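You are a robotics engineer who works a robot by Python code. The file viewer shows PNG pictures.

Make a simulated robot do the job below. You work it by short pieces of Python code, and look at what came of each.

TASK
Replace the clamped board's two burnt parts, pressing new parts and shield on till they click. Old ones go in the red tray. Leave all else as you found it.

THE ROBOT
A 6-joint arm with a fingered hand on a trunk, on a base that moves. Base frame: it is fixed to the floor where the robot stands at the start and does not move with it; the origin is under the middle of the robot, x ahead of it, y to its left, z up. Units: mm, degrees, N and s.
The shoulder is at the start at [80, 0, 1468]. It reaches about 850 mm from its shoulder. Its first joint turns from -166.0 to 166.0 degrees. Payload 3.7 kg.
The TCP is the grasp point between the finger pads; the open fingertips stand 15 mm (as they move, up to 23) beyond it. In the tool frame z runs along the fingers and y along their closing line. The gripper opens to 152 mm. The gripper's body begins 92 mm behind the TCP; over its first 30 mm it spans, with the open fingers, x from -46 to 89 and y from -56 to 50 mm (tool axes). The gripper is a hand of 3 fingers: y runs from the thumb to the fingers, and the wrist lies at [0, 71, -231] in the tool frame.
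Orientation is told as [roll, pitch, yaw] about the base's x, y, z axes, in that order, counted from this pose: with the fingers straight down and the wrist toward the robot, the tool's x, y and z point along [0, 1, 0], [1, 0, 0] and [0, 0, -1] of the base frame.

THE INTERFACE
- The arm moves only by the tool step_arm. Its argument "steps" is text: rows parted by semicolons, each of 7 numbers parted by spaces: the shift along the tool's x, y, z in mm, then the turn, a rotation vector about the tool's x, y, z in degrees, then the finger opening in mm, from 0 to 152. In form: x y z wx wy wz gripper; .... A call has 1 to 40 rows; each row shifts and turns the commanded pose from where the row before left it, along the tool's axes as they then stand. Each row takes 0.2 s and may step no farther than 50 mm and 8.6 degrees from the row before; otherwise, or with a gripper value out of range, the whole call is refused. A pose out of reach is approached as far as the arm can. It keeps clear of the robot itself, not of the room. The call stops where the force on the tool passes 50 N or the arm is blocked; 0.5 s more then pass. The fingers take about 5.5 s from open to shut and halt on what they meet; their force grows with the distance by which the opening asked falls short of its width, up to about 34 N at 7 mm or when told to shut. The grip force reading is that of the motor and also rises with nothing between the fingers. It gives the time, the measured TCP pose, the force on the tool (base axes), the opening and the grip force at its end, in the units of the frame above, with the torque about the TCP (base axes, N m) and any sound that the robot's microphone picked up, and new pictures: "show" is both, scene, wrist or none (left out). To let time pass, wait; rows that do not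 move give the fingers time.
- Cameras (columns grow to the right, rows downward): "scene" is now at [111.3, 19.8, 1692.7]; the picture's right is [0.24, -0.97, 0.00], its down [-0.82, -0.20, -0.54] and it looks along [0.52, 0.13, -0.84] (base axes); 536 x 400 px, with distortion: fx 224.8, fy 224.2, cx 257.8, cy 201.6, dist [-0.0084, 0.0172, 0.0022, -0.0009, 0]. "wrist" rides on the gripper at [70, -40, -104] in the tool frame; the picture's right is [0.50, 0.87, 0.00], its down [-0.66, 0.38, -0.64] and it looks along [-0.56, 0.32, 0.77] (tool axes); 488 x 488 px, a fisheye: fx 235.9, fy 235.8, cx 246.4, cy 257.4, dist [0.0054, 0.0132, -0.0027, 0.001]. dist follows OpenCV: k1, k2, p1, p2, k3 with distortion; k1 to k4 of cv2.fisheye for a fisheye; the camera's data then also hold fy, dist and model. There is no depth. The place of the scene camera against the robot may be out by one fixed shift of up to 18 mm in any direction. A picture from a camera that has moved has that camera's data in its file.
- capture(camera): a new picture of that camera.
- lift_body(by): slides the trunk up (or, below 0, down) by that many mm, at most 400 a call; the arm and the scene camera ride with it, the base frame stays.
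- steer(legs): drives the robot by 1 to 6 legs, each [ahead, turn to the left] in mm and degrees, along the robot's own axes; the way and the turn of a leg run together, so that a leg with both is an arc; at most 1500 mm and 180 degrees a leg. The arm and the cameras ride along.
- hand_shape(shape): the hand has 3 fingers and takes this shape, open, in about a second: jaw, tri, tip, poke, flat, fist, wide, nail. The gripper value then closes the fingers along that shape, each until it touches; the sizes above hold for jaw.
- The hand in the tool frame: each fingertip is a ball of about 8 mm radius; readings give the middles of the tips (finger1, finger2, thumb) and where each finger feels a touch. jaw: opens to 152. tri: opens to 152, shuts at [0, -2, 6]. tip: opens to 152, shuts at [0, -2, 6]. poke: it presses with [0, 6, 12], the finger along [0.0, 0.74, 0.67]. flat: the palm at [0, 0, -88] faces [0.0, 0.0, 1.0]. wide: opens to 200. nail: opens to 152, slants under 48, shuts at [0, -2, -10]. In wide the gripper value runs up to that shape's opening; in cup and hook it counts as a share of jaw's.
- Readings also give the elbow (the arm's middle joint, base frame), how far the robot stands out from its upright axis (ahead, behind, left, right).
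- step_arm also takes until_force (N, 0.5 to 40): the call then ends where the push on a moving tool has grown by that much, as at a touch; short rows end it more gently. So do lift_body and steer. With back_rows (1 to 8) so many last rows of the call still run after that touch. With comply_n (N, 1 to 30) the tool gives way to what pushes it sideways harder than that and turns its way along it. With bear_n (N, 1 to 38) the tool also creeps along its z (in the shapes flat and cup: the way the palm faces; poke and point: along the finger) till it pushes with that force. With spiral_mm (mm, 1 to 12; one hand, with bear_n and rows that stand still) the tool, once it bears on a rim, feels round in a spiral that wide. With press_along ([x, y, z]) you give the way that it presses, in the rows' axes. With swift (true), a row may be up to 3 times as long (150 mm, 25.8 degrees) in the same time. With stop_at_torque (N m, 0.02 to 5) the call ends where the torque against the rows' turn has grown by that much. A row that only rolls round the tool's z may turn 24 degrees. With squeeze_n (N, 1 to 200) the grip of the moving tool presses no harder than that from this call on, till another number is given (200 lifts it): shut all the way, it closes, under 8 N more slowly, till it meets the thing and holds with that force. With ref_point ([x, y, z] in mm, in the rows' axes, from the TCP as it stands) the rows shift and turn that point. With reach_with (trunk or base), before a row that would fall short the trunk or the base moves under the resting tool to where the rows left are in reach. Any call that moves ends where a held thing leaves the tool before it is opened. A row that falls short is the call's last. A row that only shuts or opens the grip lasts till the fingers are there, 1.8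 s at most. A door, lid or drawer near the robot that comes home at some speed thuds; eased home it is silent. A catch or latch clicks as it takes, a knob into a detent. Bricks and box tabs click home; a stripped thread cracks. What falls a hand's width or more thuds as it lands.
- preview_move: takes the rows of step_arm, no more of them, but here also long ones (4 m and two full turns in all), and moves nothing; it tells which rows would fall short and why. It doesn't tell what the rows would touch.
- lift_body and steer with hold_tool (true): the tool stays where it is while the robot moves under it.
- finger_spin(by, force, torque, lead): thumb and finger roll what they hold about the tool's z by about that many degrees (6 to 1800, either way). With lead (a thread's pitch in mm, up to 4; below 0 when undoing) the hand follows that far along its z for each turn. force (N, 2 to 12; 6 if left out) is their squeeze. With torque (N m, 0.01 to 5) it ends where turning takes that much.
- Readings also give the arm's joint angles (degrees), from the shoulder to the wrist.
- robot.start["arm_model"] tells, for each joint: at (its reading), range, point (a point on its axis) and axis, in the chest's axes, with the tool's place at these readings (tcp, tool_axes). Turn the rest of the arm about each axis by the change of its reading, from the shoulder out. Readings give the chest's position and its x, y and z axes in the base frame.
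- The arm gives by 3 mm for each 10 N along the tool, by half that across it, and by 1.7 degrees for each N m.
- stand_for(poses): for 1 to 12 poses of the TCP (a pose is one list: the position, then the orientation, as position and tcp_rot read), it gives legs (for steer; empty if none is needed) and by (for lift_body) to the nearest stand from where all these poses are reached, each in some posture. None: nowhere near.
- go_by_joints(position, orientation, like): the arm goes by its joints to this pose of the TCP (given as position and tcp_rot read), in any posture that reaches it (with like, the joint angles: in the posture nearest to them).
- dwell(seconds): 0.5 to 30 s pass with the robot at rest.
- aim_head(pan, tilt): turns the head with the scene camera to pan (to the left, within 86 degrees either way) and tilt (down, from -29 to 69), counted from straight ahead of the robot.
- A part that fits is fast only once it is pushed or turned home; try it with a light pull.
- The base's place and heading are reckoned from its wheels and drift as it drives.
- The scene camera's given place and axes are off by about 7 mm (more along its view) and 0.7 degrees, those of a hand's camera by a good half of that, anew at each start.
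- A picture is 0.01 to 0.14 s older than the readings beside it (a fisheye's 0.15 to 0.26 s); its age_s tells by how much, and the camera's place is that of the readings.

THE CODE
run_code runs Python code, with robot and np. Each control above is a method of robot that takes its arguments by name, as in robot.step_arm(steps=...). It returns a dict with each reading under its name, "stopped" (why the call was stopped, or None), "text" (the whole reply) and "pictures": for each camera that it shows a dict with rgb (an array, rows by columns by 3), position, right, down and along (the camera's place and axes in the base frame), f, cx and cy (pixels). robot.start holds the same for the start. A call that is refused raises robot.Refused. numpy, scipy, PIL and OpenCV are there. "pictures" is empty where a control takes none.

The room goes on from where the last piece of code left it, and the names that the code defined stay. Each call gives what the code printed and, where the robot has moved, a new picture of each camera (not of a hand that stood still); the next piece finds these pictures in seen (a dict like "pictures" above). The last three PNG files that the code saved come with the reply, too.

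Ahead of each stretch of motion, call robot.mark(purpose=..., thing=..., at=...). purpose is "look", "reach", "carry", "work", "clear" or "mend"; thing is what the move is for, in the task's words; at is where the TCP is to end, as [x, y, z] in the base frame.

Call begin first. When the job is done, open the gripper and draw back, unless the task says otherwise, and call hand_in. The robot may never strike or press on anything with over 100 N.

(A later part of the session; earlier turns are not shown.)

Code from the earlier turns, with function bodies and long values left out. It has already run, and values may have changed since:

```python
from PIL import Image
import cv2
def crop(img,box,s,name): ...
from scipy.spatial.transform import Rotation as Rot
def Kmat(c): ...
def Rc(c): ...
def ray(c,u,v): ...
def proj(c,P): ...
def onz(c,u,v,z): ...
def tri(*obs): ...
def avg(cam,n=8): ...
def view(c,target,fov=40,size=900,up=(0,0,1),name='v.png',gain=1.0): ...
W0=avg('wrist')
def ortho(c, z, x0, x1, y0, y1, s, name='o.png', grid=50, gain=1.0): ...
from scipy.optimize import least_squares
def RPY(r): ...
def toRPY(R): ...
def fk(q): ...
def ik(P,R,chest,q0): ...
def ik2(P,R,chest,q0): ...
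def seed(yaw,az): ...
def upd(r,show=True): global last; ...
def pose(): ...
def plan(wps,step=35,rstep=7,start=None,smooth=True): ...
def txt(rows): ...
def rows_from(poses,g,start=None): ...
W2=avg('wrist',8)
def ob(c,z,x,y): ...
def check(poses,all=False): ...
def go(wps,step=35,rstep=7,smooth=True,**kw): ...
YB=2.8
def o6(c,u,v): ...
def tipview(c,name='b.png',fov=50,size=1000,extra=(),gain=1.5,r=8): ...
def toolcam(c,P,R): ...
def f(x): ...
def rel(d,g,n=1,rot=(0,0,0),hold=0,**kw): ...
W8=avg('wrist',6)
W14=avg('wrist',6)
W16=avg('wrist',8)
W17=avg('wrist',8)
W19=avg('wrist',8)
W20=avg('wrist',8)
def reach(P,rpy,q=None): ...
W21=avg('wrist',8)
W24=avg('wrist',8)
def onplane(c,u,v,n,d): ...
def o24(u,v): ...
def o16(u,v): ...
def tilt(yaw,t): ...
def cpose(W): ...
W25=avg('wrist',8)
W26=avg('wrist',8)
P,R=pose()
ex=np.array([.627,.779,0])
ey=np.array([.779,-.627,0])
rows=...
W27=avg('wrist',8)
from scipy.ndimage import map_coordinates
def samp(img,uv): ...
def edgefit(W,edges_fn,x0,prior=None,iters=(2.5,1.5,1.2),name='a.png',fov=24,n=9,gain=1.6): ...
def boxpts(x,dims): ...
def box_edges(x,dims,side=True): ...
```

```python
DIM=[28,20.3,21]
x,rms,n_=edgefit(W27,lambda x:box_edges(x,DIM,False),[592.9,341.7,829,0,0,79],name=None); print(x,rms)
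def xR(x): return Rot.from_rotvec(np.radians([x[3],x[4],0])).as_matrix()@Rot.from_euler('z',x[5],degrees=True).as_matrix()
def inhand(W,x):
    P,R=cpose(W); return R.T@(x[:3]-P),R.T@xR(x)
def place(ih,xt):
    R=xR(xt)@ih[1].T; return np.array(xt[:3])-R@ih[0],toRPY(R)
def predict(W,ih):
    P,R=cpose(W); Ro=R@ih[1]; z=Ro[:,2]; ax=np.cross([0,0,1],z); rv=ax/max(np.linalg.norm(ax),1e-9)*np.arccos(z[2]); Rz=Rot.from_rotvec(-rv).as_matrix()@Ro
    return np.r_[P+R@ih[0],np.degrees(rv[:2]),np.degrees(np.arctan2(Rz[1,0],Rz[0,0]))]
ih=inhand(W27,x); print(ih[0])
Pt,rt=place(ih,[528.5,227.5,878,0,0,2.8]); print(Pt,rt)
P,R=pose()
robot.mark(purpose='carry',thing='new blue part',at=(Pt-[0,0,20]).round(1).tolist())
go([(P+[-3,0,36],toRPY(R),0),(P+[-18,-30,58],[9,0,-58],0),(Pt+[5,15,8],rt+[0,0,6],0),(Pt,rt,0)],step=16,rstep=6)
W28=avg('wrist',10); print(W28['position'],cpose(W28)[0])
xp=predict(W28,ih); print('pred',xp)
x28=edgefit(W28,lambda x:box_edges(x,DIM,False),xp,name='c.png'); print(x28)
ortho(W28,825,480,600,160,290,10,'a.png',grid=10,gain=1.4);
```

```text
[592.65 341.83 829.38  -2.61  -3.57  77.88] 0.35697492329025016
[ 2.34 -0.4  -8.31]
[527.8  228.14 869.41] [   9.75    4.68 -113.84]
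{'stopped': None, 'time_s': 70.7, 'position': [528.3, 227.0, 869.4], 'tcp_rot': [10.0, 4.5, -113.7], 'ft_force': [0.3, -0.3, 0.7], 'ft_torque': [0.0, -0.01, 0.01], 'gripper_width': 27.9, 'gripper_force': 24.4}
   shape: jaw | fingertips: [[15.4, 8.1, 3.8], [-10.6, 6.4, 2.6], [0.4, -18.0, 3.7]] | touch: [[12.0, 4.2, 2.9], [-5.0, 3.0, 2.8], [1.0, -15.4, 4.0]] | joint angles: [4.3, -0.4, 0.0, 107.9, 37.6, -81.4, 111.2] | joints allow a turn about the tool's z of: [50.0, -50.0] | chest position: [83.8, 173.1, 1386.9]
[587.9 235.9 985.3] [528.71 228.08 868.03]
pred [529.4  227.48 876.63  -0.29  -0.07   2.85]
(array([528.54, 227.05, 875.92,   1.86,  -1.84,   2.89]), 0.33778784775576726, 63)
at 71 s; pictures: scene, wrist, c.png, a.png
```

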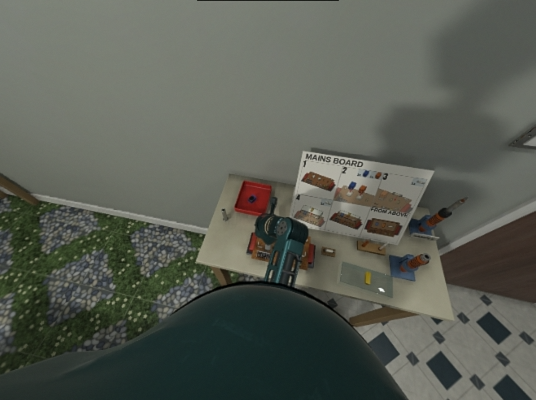

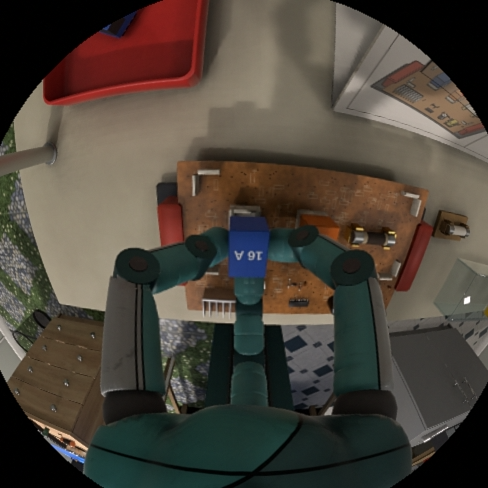

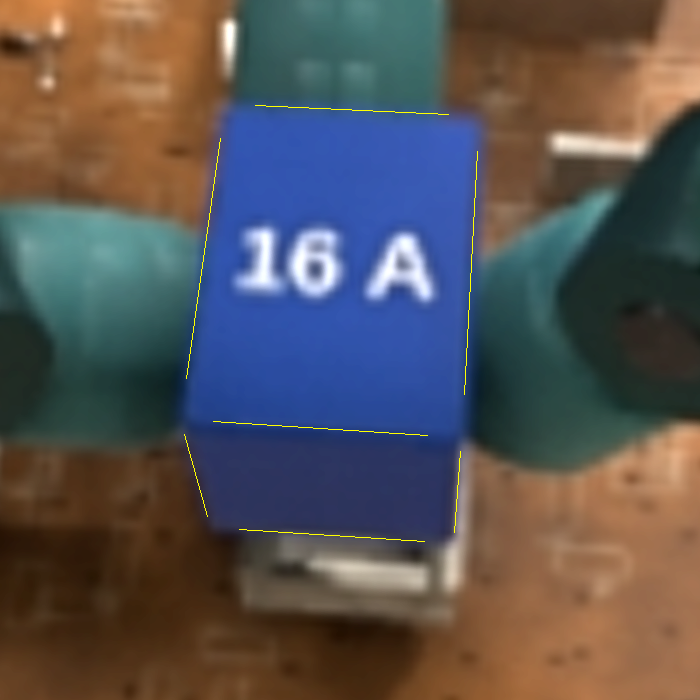

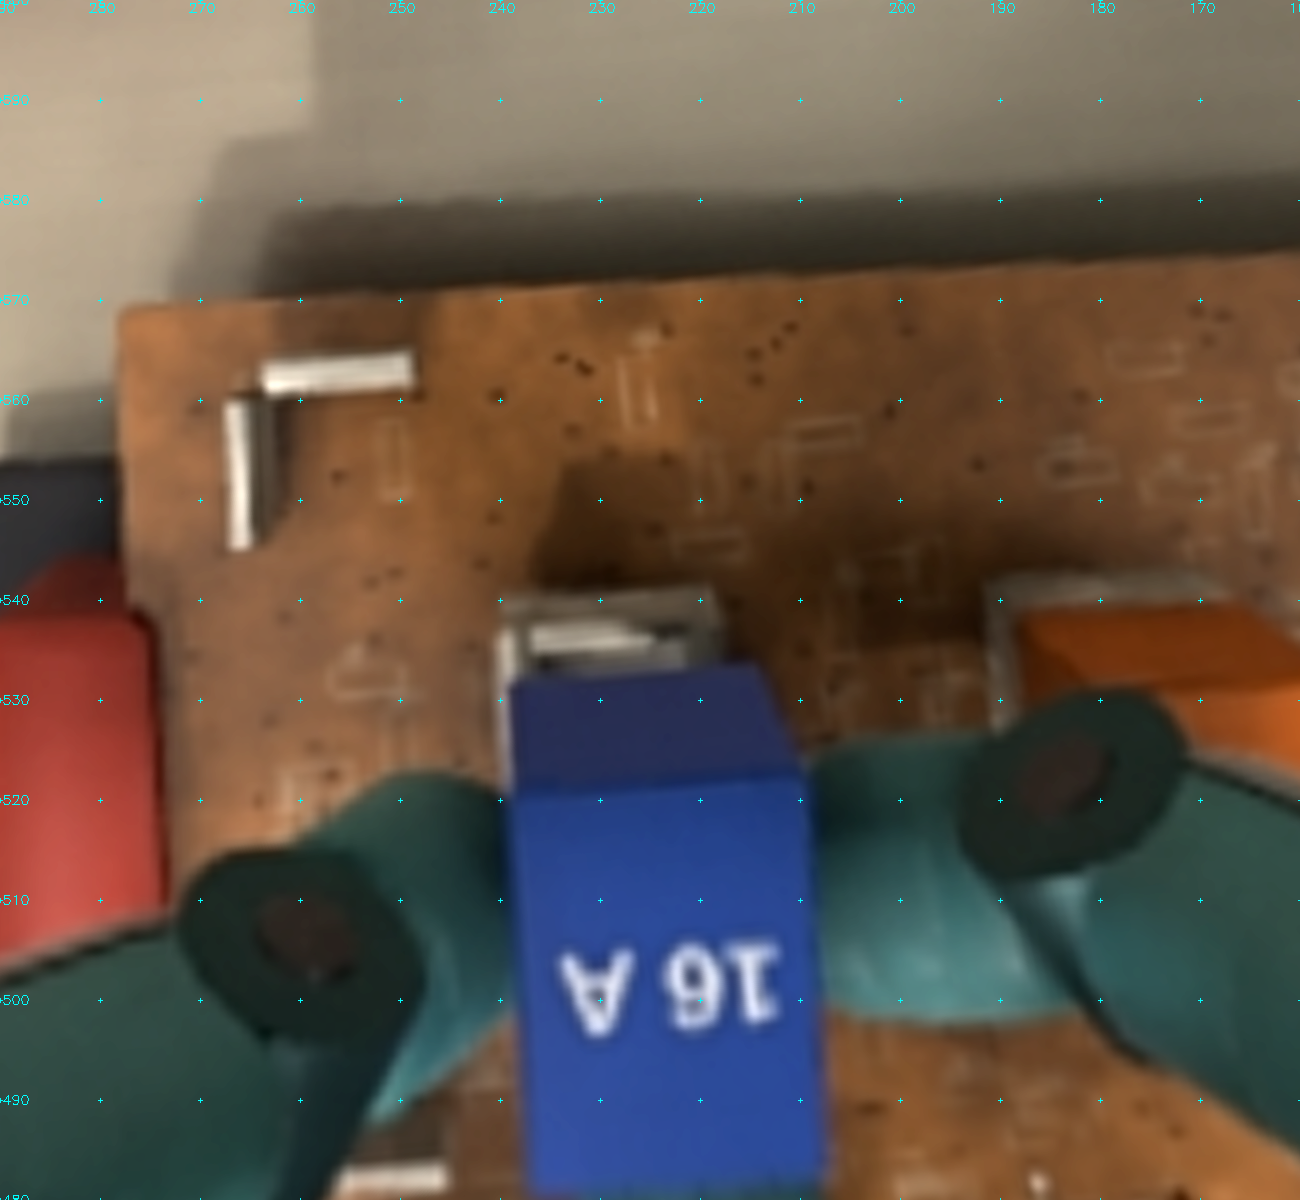

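```python
ZB=824.; BS=4
def bimg(W):
    im=ortho(W,ZB,430,590,60,285,BS,None,grid=0).astype(np.float32)
    g=np.log(im.mean(2)+8); hp=cv2.GaussianBlur(g,(0,0),1.0)-cv2.GaussianBlur(g,(0,0),6)
    b=cv2.GaussianBlur(im,(0,0),2)+1; gr=b[...,1]/b[...,0]; br=b[...,2]/b[...,0]
    m=((gr>0.5)&(gr<0.76)&(br<0.6)&(b[...,0]>25)).astype(np.uint8)
    return hp,cv2.erode(m,np.ones((9,9),np.uint8))
def moved(W,x):
    d=dict(W); R=Rot.from_rotvec(np.radians(x[3:6])).as_matrix(); d['position']=W['position']+x[:3]
    for k in('right','down','along'): d[k]=R@W[k]
    return d
def register(W,refs,wt=(1.5,1.5,.5),verbose=True):
    x=np.zeros(6); h=22
    for it,sr in enumerate((24,8,6)):
        Wm=moved(W,x); hp,m=bimg(Wm); Pw=[];Uv=[]
        for rh,rm in refs:
          for v in range(h+sr,hp.shape[0]-h-sr,18):
            for u in range(h+sr,hp.shape[1]-h-sr,18):
                if rm[v-h:v+h+1,u-h:u+h+1].mean()<.97 or m[v-h:v+h+1,u-h:u+h+1].mean()<.97: continue
                r=cv2.matchTemplate(hp[v-h-sr:v+h+sr+1,u-h-sr:u+h+sr+1],rh[v-h:v+h+1,u-h:u+h+1],cv2.TM_CCOEFF_NORMED)
                j,i=np.unravel_index(r.argmax(),r.shape)
                if r[j,i]<.55 or min(i,j)==0 or max(i,j)==2*sr: continue
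                di=.5*(r[j,i-1]-r[j,i+1])/(r[j,i-1]-2*r[j,i]+r[j,i+1]); dj=.5*(r[j-1,i]-r[j+1,i])/(r[j-1,i]-2*r[j,i]+r[j+1,i])
                Pw.append([590-v/BS,285-u/BS,ZB]); Uv.append(proj(Wm,[590-(v+j+dj-sr)/BS,285-(u+i+di-sr)/BS,ZB]))
        Pw=np.array(Pw);Uv=np.array(Uv)
        s=least_squares(lambda x:np.r_[(proj(moved(W,x),Pw)-Uv).ravel(),x[3:]*wt],x,loss='cauchy',f_scale=1.5 if it==0 else .3); x=s.x
    if verbose: print('reg',x,len(Pw),'med',np.median(np.abs(s.fun)).round(2))
    return moved(W,x)
REF=[bimg(W16)]
R17=register(W17,REF);R19=register(W19,REF);R20=register(W20,REF)
REF.append(bimg(R20))
R28=register(W28,REF)
for W in (W16,R17,R19):
    print(edgefit(W,lambda x:box_edges(x,DIM)[:7],[527.5,225,857,0,0,2.8],prior=lambda x:x[3:5]*3,name=None))
print('held',edgefit(R28,lambda x:box_edges(x,DIM,False),predict(R28,inhand(W28,x28[0])),name=None))
a=ortho(R20,833,505,555,205,245,16,None,grid=5,gain=1.4);b=ortho(R28,833,505,555,205,245,16,None,grid=5,gain=1.4)
Image.fromarray(np.hstack([a,b])).save('a.png')
```

```text
reg [-1.07  0.47 -0.21  0.23  0.02 -0.03] 125 med 0.09
reg [-0.67  0.19 -1.19  0.14 -0.05 -0.02] 94 med 0.08
reg [-1.06  1.8  -2.53 -0.   -0.24 -0.03] 110 med 0.06
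reg [ 0.72 -4.73  2.46  0.54 -0.16  0.12] 232 med 0.07
(array([529.35, 226.84, 861.82,  -0.  ,  -0.06,   2.79]), 0.42492304465104336, 55)
(array([528.73, 226.15, 859.63,  -0.01,  -0.35,   4.63]), 0.39175645836748135, 49)
(array([529.16, 226.52, 860.34,   0.02,  -0.4 ,   2.42]), 0.4567483263316589, 57)
held (array([529.58, 223.23, 878.11,   2.4 ,  -1.94,   3.03]), 0.33409420341078294, 63)
at 71 s; pictures: a.png
```

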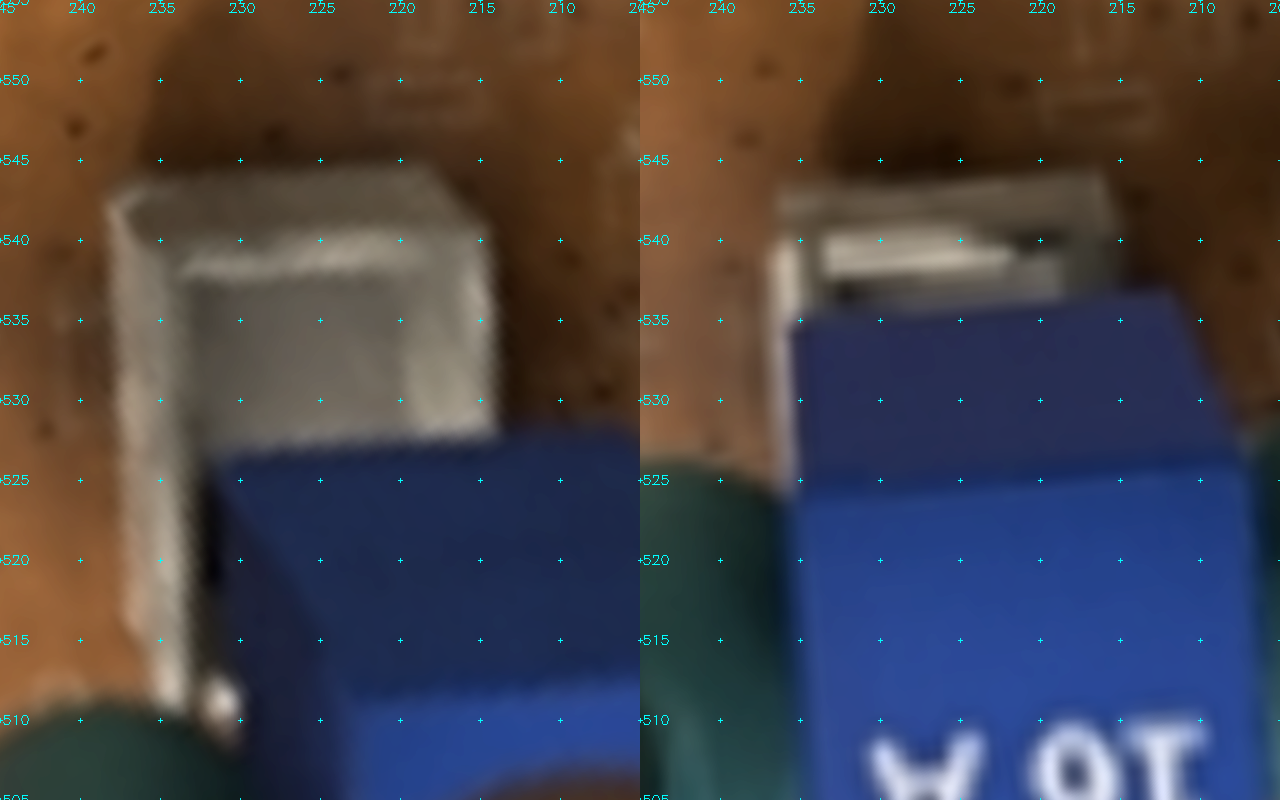

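```python
DIM=[29.2,21.2,22.2]
def about(d,rot,piv,g,n=2,hold=0,**kw):
    """shift the point piv (base offset from TCP) by d and turn by rot (base axes) about it"""
    Q=Rot.from_rotvec(np.radians(rot)).as_matrix(); piv=np.array(piv,float)
    return rel(np.array(d)+piv-Q@piv,g,n=n,rot=rot,hold=hold,**kw)
robot.mark(purpose='carry',thing='new blue part',at=[528,229,852])
about([-1.2,0.95,-6.5],[-1.8,1.2,-0.2],[0,0,-24],0,n=3)
W29=avg('wrist',10); R29=register(W29,REF)
x28r=edgefit(R28,lambda x:box_edges(x,DIM,False),[527.05,222.9,873.4,2.4,-1.9,3],name=None); print(x28r)
ih=inhand(R28,x28r[0]); print('pred',predict(R29,ih))
x29=edgefit(R29,lambda x:box_edges(x,DIM,False),predict(R29,ih),name=None); print(x29,'foot',boxpts(x29[0],DIM)(0,0,1.35),R29['position'])
a=ortho(R29,833,505,555,205,245,16,'a.png',grid=5,gain=1.4)
```

```text
{'stopped': None, 'time_s': 71.8, 'position': [526.4, 230.7, 862.3], 'tcp_rot': [9.5, 2.7, -114.2], 'ft_force': [0.4, -0.9, 0.4], 'ft_torque': [0.0, -0.03, 0.02], 'gripper_width': 27.8, 'gripper_force': 23.8}
   shape: jaw | fingertips: [[15.4, 8.1, 3.8], [-10.6, 6.4, 2.6], [0.4, -18.0, 3.7]] | touch: [[12.3, 3.7, 3.1], [-5.5, 3.5, 3.0], [1.9, -15.6, 3.7]] | joint angles: [2.6, 0.1, 0.0, 106.7, 35.3, -80.8, 112.7] | joints allow a turn about the tool's z of: [50.0, -50.0] | chest position: [83.7, 173.1, 1386.8]
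reg [ 1.09 -4.83  1.99  0.12 -0.3   0.01] 260 med 0.08
(array([526.98, 222.88, 873.28,   2.34,  -1.77,   3.05]), 0.33463336018050005, 63)
pred [527.2  225.32 867.11   0.5   -0.7    2.53]
(array([527.47, 225.44, 867.68,   0.68,  -1.04,   2.08]), 0.2890154725315001, 63) foot [528.01 225.8  837.72] [591.09 236.67 980.09]
at 72 s; pictures: scene, wrist, a.png
```

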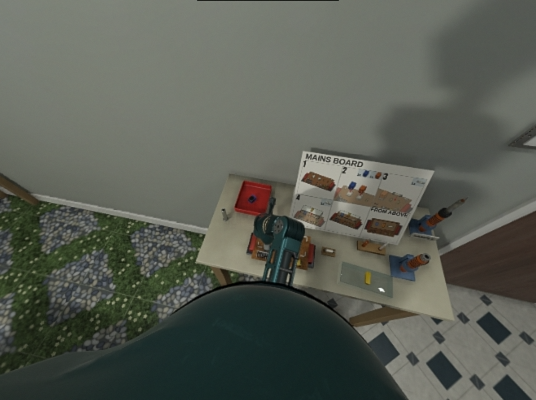

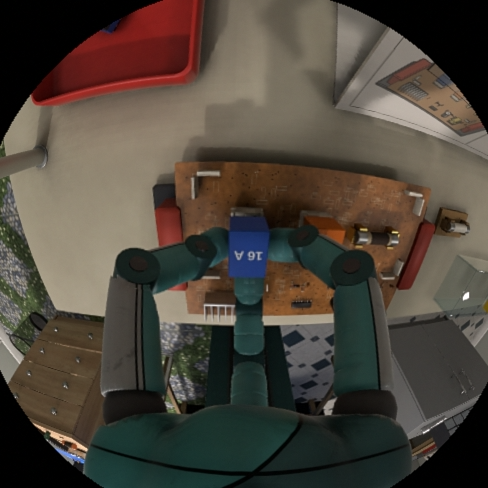

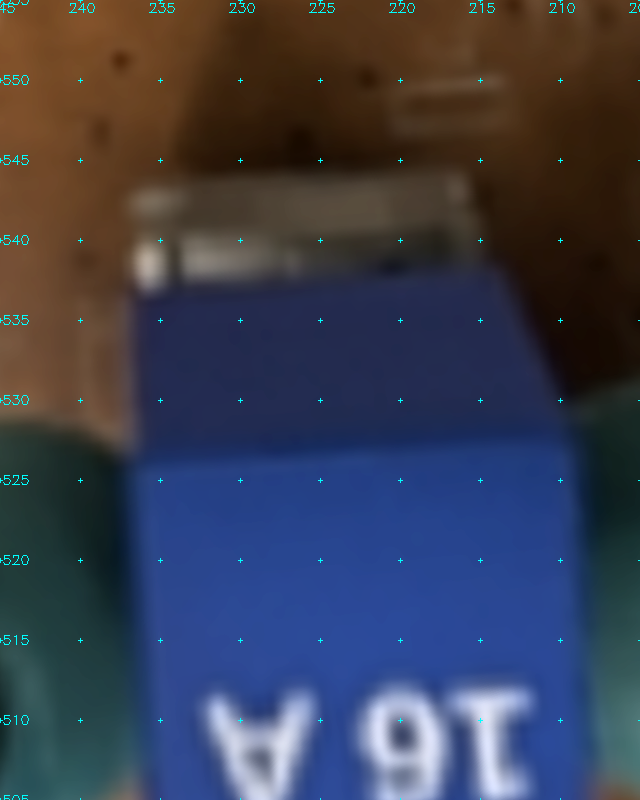

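```python
robot.mark(purpose='work',thing='new blue part',at=[525.5,230,850])
P,R=pose()
rows=[np.r_[R.T@np.array([-1.2,-0.4,-1]),0,0,0,0]]+[np.r_[R.T@np.array([0,0,-1.4]),0,0,0,0]]*9
upd(robot.step_arm(steps=txt(rows),until_force=5))
def held(name='a.png'):
    global ih
    W=register(avg('wrist',10),REF); x=edgefit(W,lambda x:box_edges(x,DIM,False),predict(W,ih),name=None)
    print('pred',predict(W,ih),'\nfit',x,W['position']); ortho(W,833,495,555,195,255,14,name,grid=5,gain=1.4); return W,x[0]
R30,x30=held()
```

```text
{'stopped': "stopped in row 10: the force on the tool changed by as much as was asked; the commanded pose now lies on the row's line, as far along as the tool got", 'time_s': 74.4, 'position': [525.4, 229.7, 851.9], 'tcp_rot': [9.6, 2.4, -114.2], 'ft_force': [-0.5, 0.6, -1.3], 'ft_torque': [-0.16, 0.01, 0.06], 'gripper_width': 27.7, 'gripper_force': 23.9}
   shape: jaw | fingertips: [[15.4, 8.1, 3.8], [-10.6, 6.4, 2.6], [0.4, -18.0, 3.7]] | touch: [[11.8, 4.2, 3.6], [-5.3, 2.7, 3.1], [1.8, -13.7, 4.2]] | joint angles: [2.5, -0.3, 0.0, 104.9, 35.3, -79.0, 111.4] | joints allow a turn about the tool's z of: [50.0, -60.0] | chest position: [83.5, 173.2, 1386.8] | heard: snap | stopped in row 10: the force on the tool changed by as much as was asked; the commanded pose now lies on the row's line, as far along as the tool got
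reg [ 0.43 -5.5   0.65  0.28 -0.09  0.04] 231 med 0.07
pred [525.7  225.15 856.25   0.28  -0.67   2.61] 
fit (array([526.01, 225.3 , 856.76,  -0.52,  -0.77,   2.51]), 0.34881060032786115, 63) [589.63 237.   969.15]
at 74 s; pictures: scene, wrist, a.png
```

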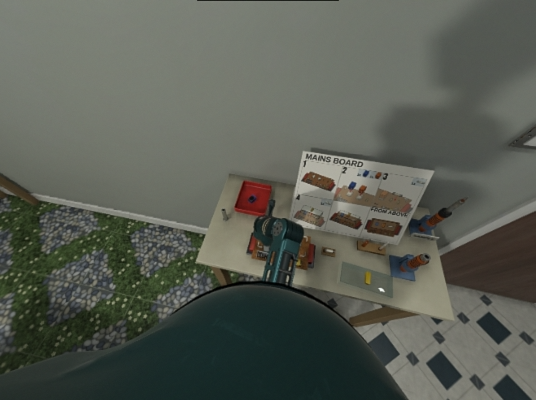

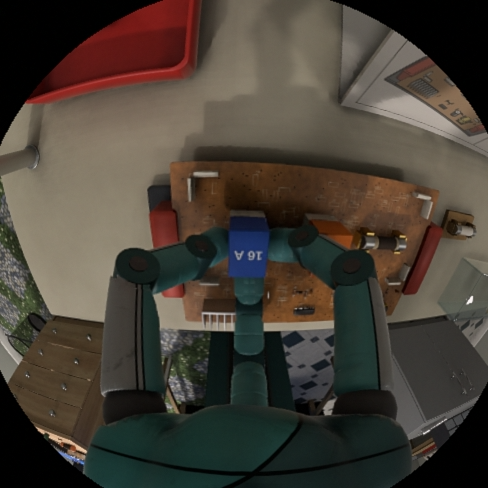

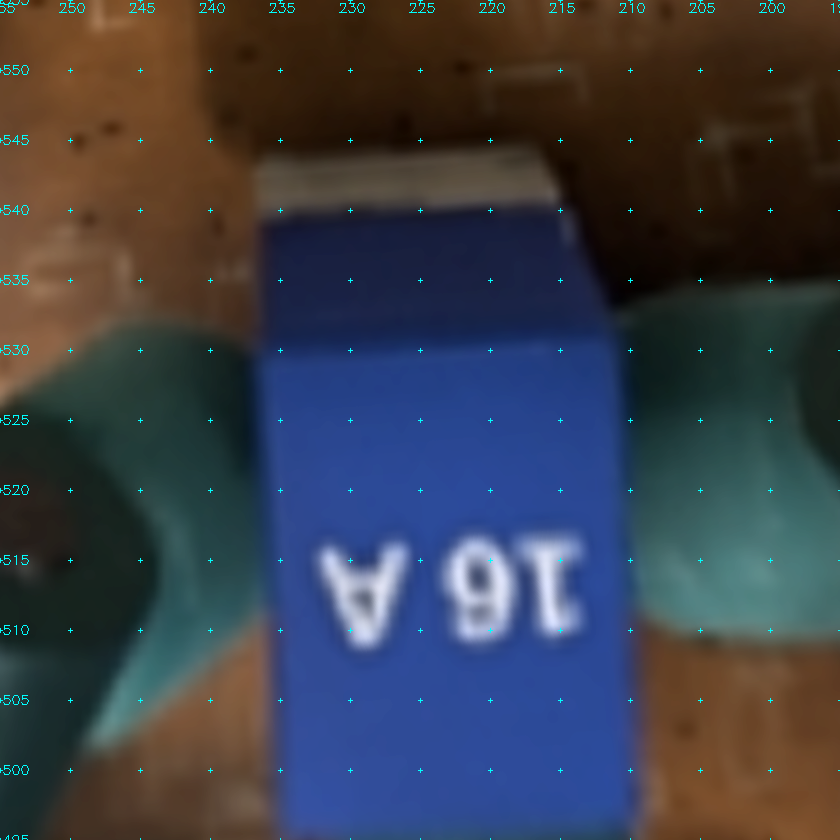

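```python
robot.mark(purpose='work',thing='new blue part',at=[525.4,229.7,852.9])
rel([0,0,1.0],0,n=1,hold=4)
R31,x31=held()
```

```text
{'stopped': None, 'time_s': 75.9, 'position': [525.5, 229.6, 852.0], 'tcp_rot': [9.6, 2.5, -114.2], 'ft_force': [-1.8, 2.6, -2.2], 'ft_torque': [-0.1, 0.07, 0.07], 'gripper_width': 27.7, 'gripper_force': 24.4}
   mean force: [-0.67, 2.51, -2.07] | shape: jaw | fingertips: [[13.5, 8.2, 4.0], [-10.2, 5.8, 3.5], [0.4, -18.0, 3.7]] | touch: [[11.6, 4.8, 3.6], [-6.2, 3.1, 4.5], [2.3, -15.7, 3.8]] | joint angles: [2.6, -0.3, 0.0, 104.9, 35.4, -79.2, 111.4] | joints allow a turn about the tool's z of: [50.0, -50.0] | chest position: [83.8, 173.7, 1386.8]
reg [ 1.35 -4.89  1.52  0.15 -0.22  0.08] 220 med 0.07
pred [525.73 225.11 856.36   0.3   -0.63   2.6 ] 
fit (array([526.06, 225.25, 856.81,  -0.56,  -0.84,   2.27]), 0.34373896490326517, 63) [589.75 236.91 969.22]
at 76 s; pictures: scene, wrist, a.png
```

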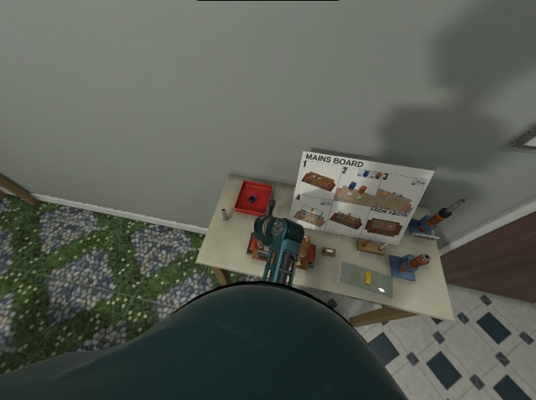

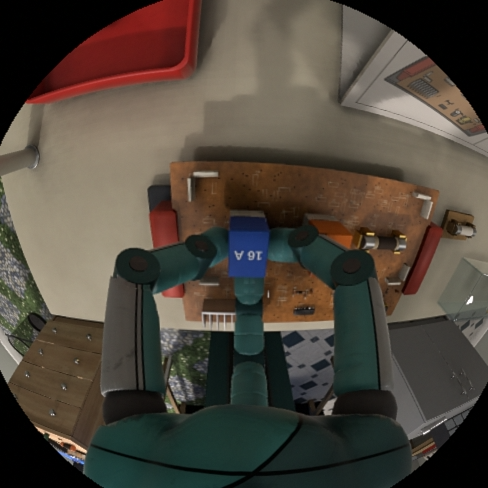

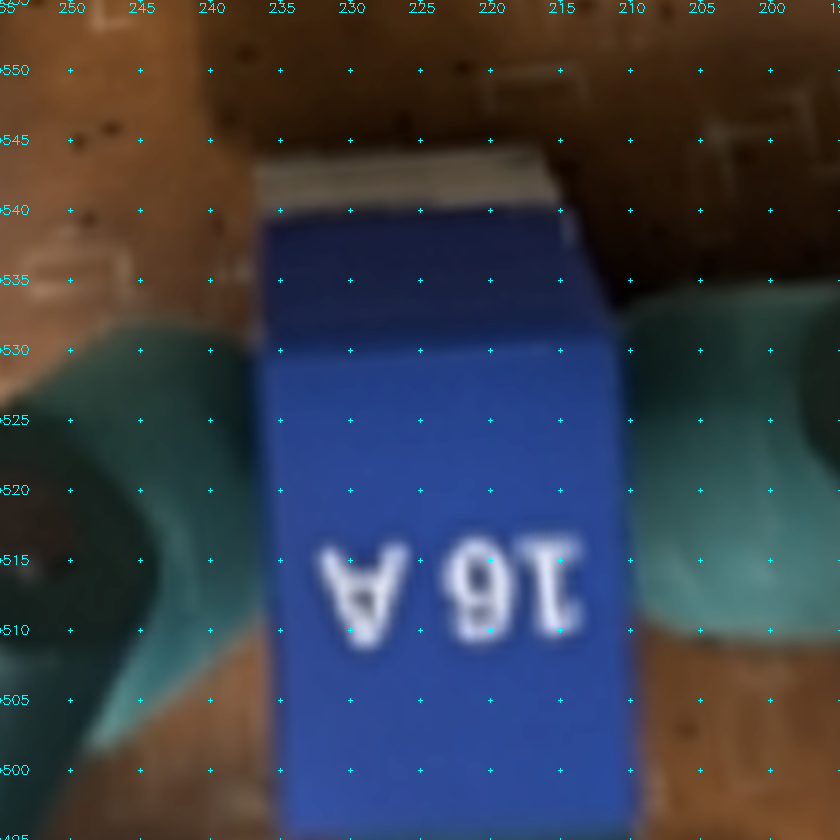

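```python
REF.append(bimg(R28))
R8=register(W8,REF);R2=register(W2,REF)
ims=[ortho(W,836,510,552,95,155,12,None,grid=5,gain=1.5) for W in (R28,R8,W16,R2)]
Image.fromarray(np.vstack([np.hstack(ims[:2]),np.hstack(ims[2:])])).save('a.png')
print([W['position'] for W in (R28,R8,W16,R2)])
vs=[view(W,t,fov=f_,size=500,name=None,gain=1.7)['rgb'] for W,t,f_ in ((W21,[531,135,833],12),(R20,[531,125,833],20),(R17,[531,125,833],20),(W0,[540,0,815],18),(W14,[547,0,810],24),(R28,[547,0,810],16))]
Image.fromarray(np.vstack([np.hstack(vs[:3]),np.hstack(vs[3:])])).save('b.png')
```

```text
reg [ 0.15  0.2   1.68 -0.06 -0.    0.02] 59 med 0.05
reg [-0.8  -0.48  1.83 -0.13 -0.04 -0.07] 73 med 0.1
[array([588.62, 231.17, 987.76]), array([ 604.55,  215.4 , 1008.08]), array([603.9, 262.3, 989.6]), array([ 586.5 ,  211.52, 1062.43])]
at 76 s; pictures: a.png, b.png
```

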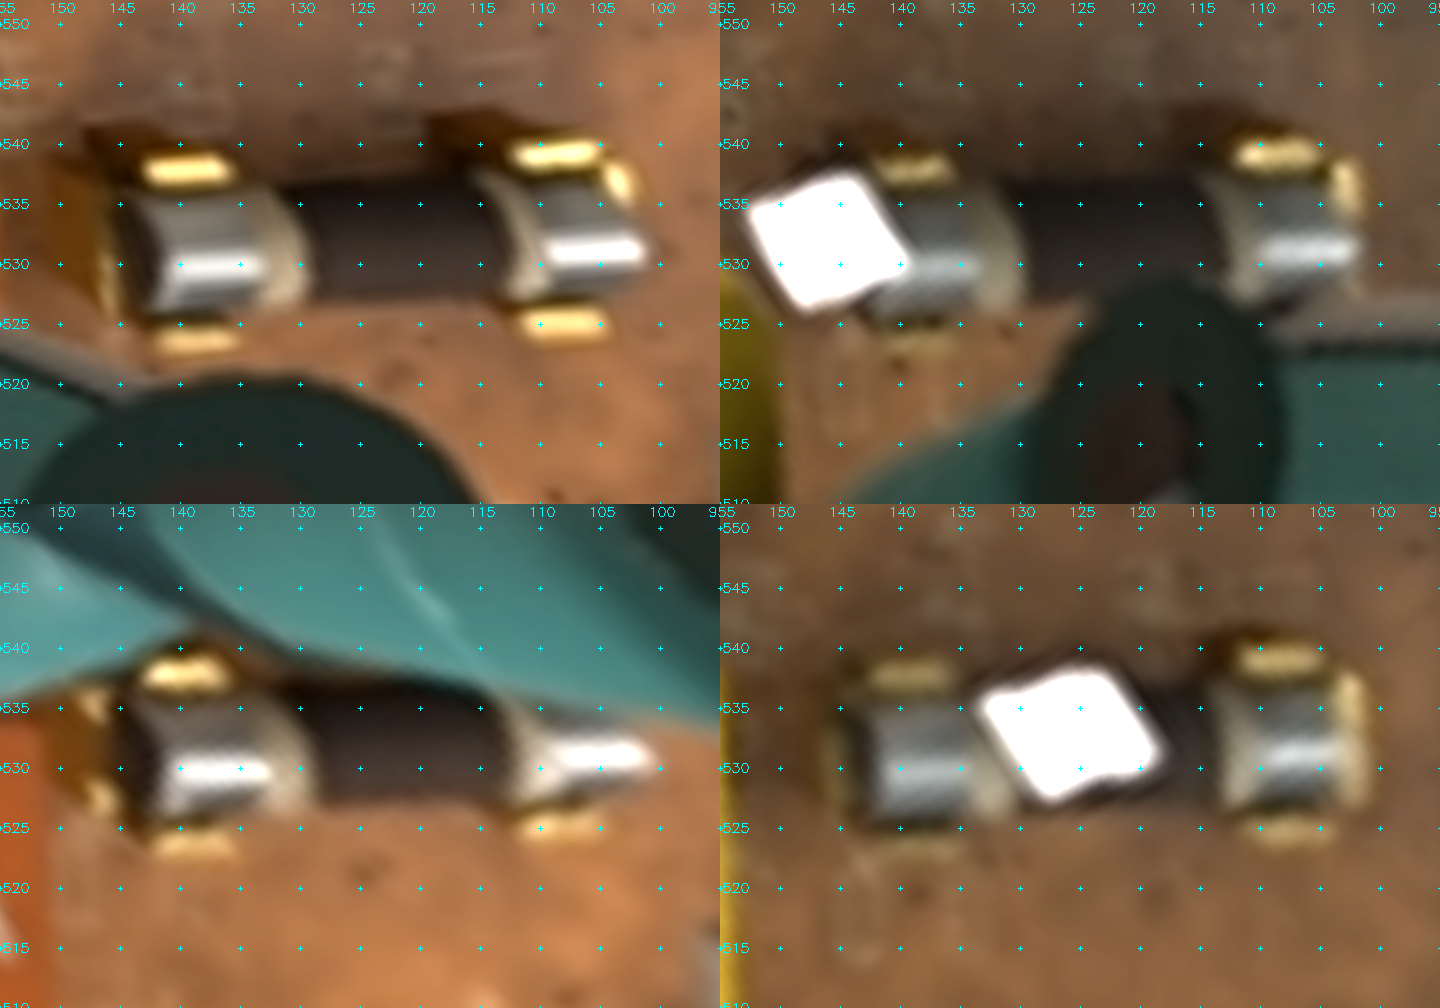

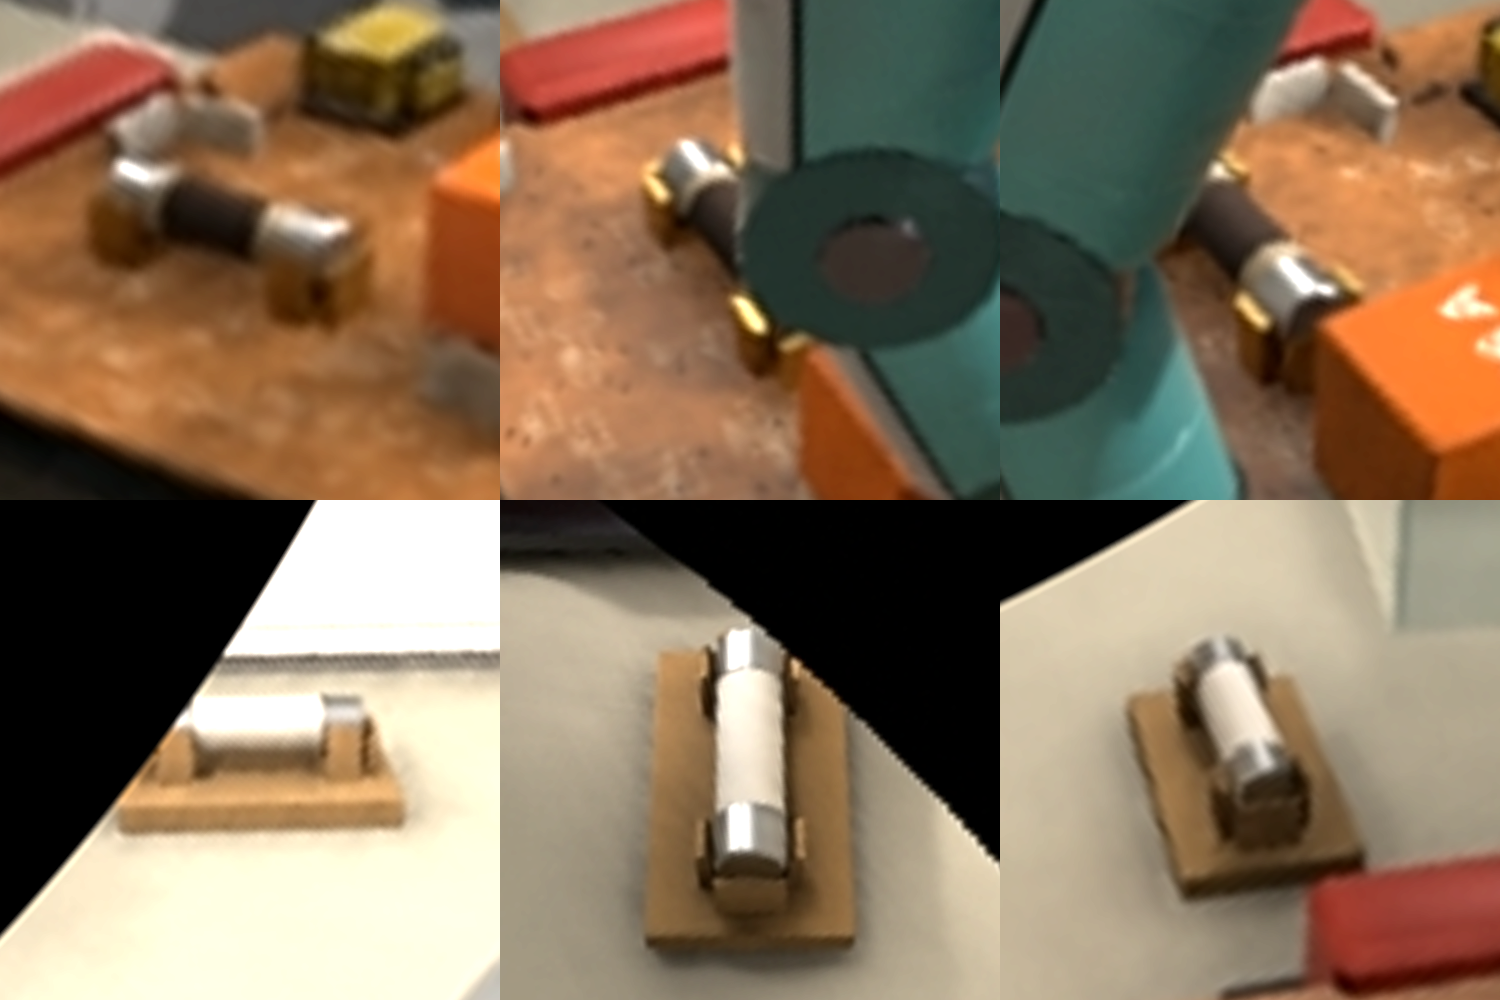

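```python
robot.mark(purpose='clear',thing='new blue part',at=[525.5,230,882])
P,R=pose()
upd(robot.step_arm(steps=txt([np.r_[R.T@np.array([0,0.8,-1.]),0,0,0,0],[0,0,0,0,0,0,39]])))
R32,x32=held('b.png')
robot.mark(purpose='reach',thing='burnt fuse',at=[529,130,838])
P,R=pose()
go([(P+[0,0,31],toRPY(R),39),([527,175,886],[3,1,-152],30),([529,133,878],[0,0,-174],30),([529,130,863],[0,0,YB-180],30)],step=16,rstep=7)
W33=avg('wrist',10);R33=register(W33,REF); print(R33['position'],cpose(R33)[0],toRPY(cpose(R33)[1]))
ortho(R33,836,470,590,70,250,8,'a.png',grid=10,gain=1.4);
```

```text
{'stopped': None, 'time_s': 77.6, 'position': [525.6, 229.8, 852.2], 'tcp_rot': [9.7, 2.6, -114.1], 'ft_force': [-1.4, 3.2, 1.0], 'ft_torque': [-0.09, -0.03, 0.02], 'gripper_width': 36.7, 'gripper_force': 0.0}
   shape: jaw | fingertips: [[18.2, 9.7, 2.6], [-14.9, 8.4, 3.7], [0.4, -22.9, 3.8]] | touch: [[35.1, 25.1, -3.2], -, -] | joint angles: [2.5, -0.4, 0.0, 105.1, 35.4, -78.9, 111.5] | joints allow a turn about the tool's z of: [50.0, -60.0] | chest position: [82.5, 173.3, 1385.1]
reg [ 1.01 -3.03  0.7   0.18 -0.15 -0.03] 417 med 0.08
pred [525.35 225.84 856.77   0.34  -0.77   2.52] 
fit (array([525.99, 225.36, 856.4 ,  -0.7 ,  -0.43,   2.84]), 0.28687255744989276, 61) [589.11 237.47 969.8 ]
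{'stopped': None, 'time_s': 80.7, 'position': [529.9, 129.6, 863.7], 'tcp_rot': [-0.2, -0.3, -177.4], 'ft_force': [0.3, -0.9, -0.3], 'ft_torque': [0.01, 0.0, 0.02], 'gripper_width': 30.3, 'gripper_force': 0.1}
   shape: jaw | fingertips: [[20.2, 10.8, 6.0], [-19.4, 12.0, 5.4], [-0.1, -22.8, 6.2]] | joint angles: [11.3, 1.2, 0.0, 107.1, 8.4, -69.4, 167.9] | joints allow a turn about the tool's z of: [0.0, -90.0] | chest position: [82.9, 172.8, 1385.1]
reg [ 0.89  7.23 -3.53 -0.01 -0.01  2.38] 11 med 0.11
[575.99  68.93 962.27] [529.41 135.76 858.93] [  -0.35   -0.33 -175.02]
at 81 s; pictures: scene, wrist, b.png, a.png
```

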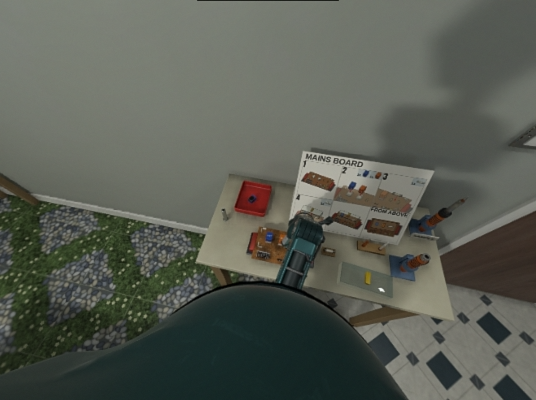

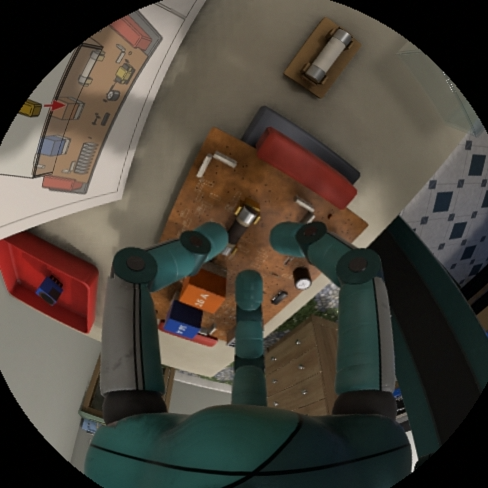

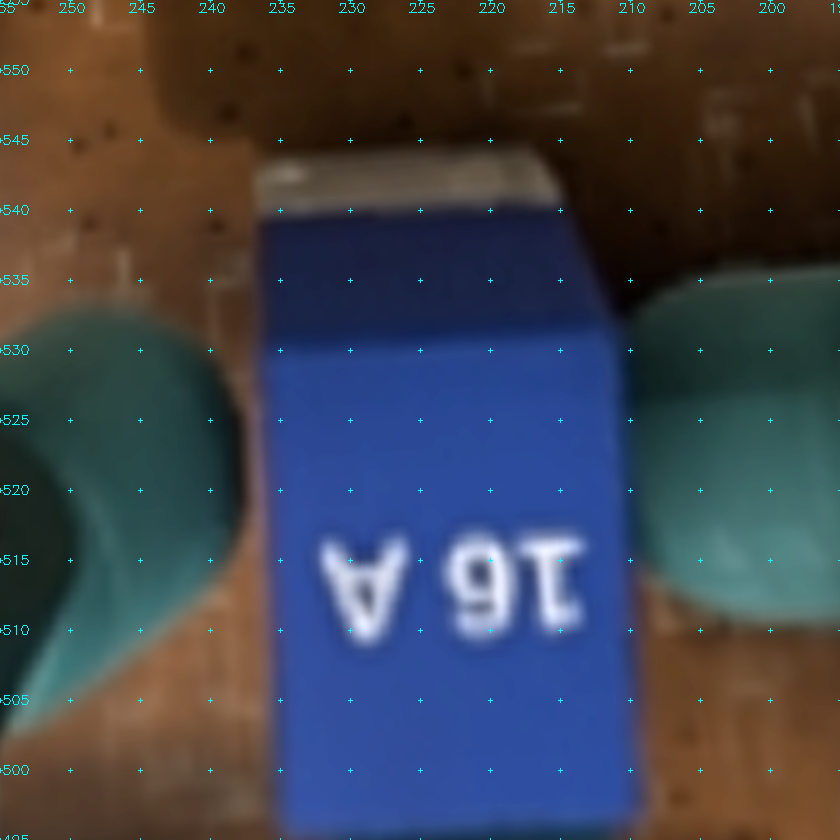

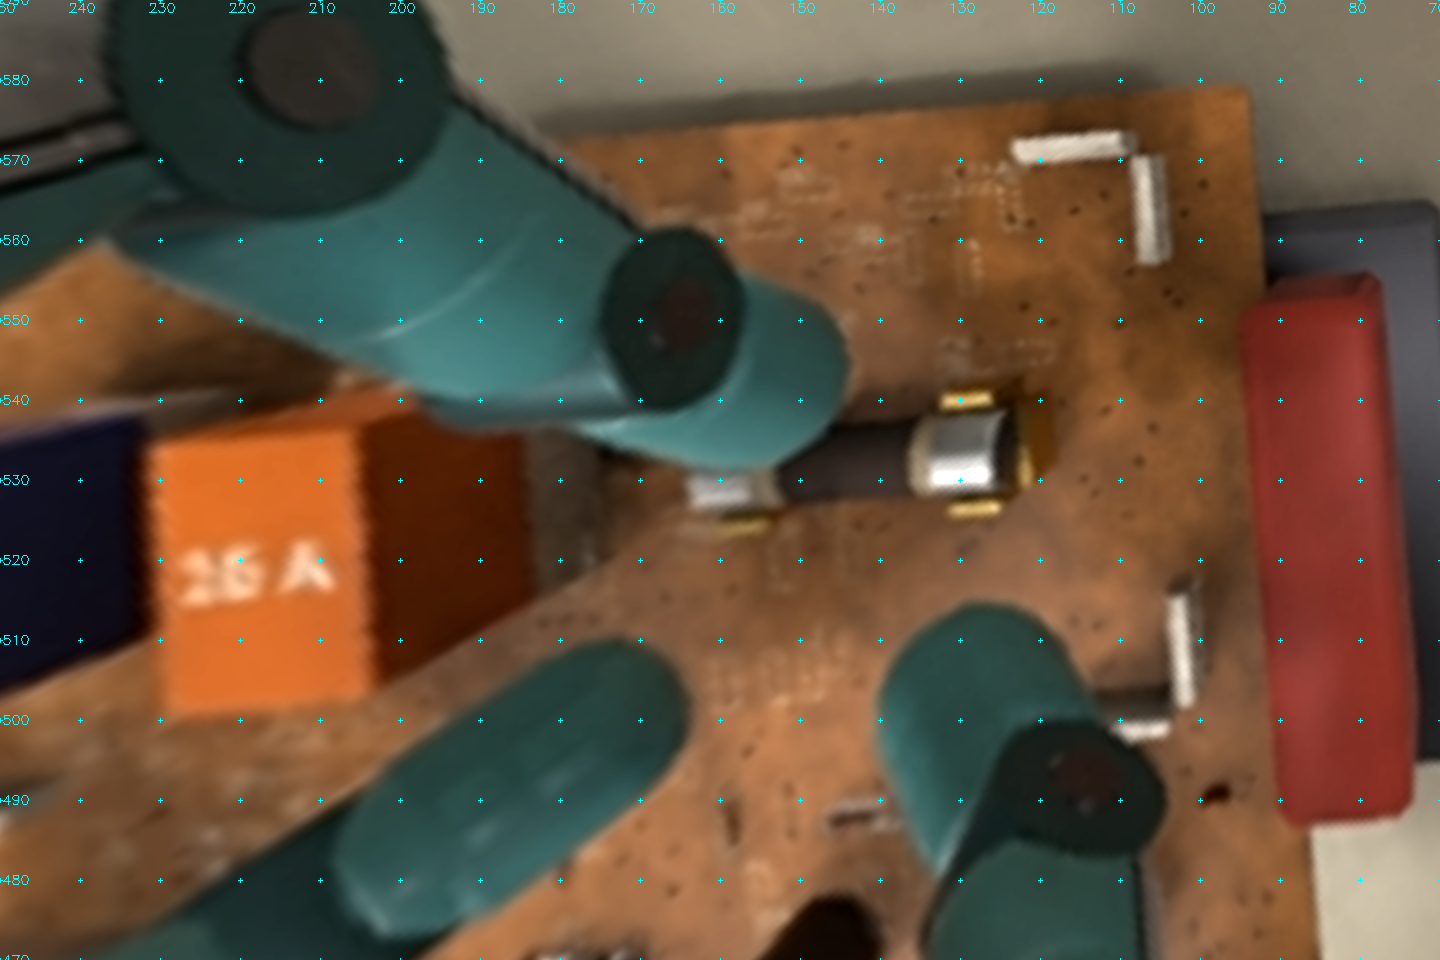

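```python
def reg2(W,x0):
    return register(moved(W,np.r_[x0,0,0,0]),REF)
R33=reg2(W33,[1.5,-13.5,1]); print(R33['position']-W33['position'],R33['position'],cpose(R33)[0],toRPY(cpose(R33)[1]))
ortho(R33,836,470,590,50,230,8,'a.png',grid=10,gain=1.4)
P,R=cpose(R33); print('tips centroid',P+R@[-3.4,3.7,1])
ortho(R33,cpose(R33)[0][2]-1,490,570,80,170,8,'b.png',grid=10,gain=1.4);
```

```text
reg [-3.9  -5.32  0.94  0.03 -0.66  0.22] 119 med 0.13
[ -2.4  -18.82   1.94] [572.7   42.88 967.74] [529.84 111.5  863.96] [  -0.36    0.32 -177.18]
tips centroid [525.98 114.72 862.96]
at 81 s; pictures: a.png, b.png
```

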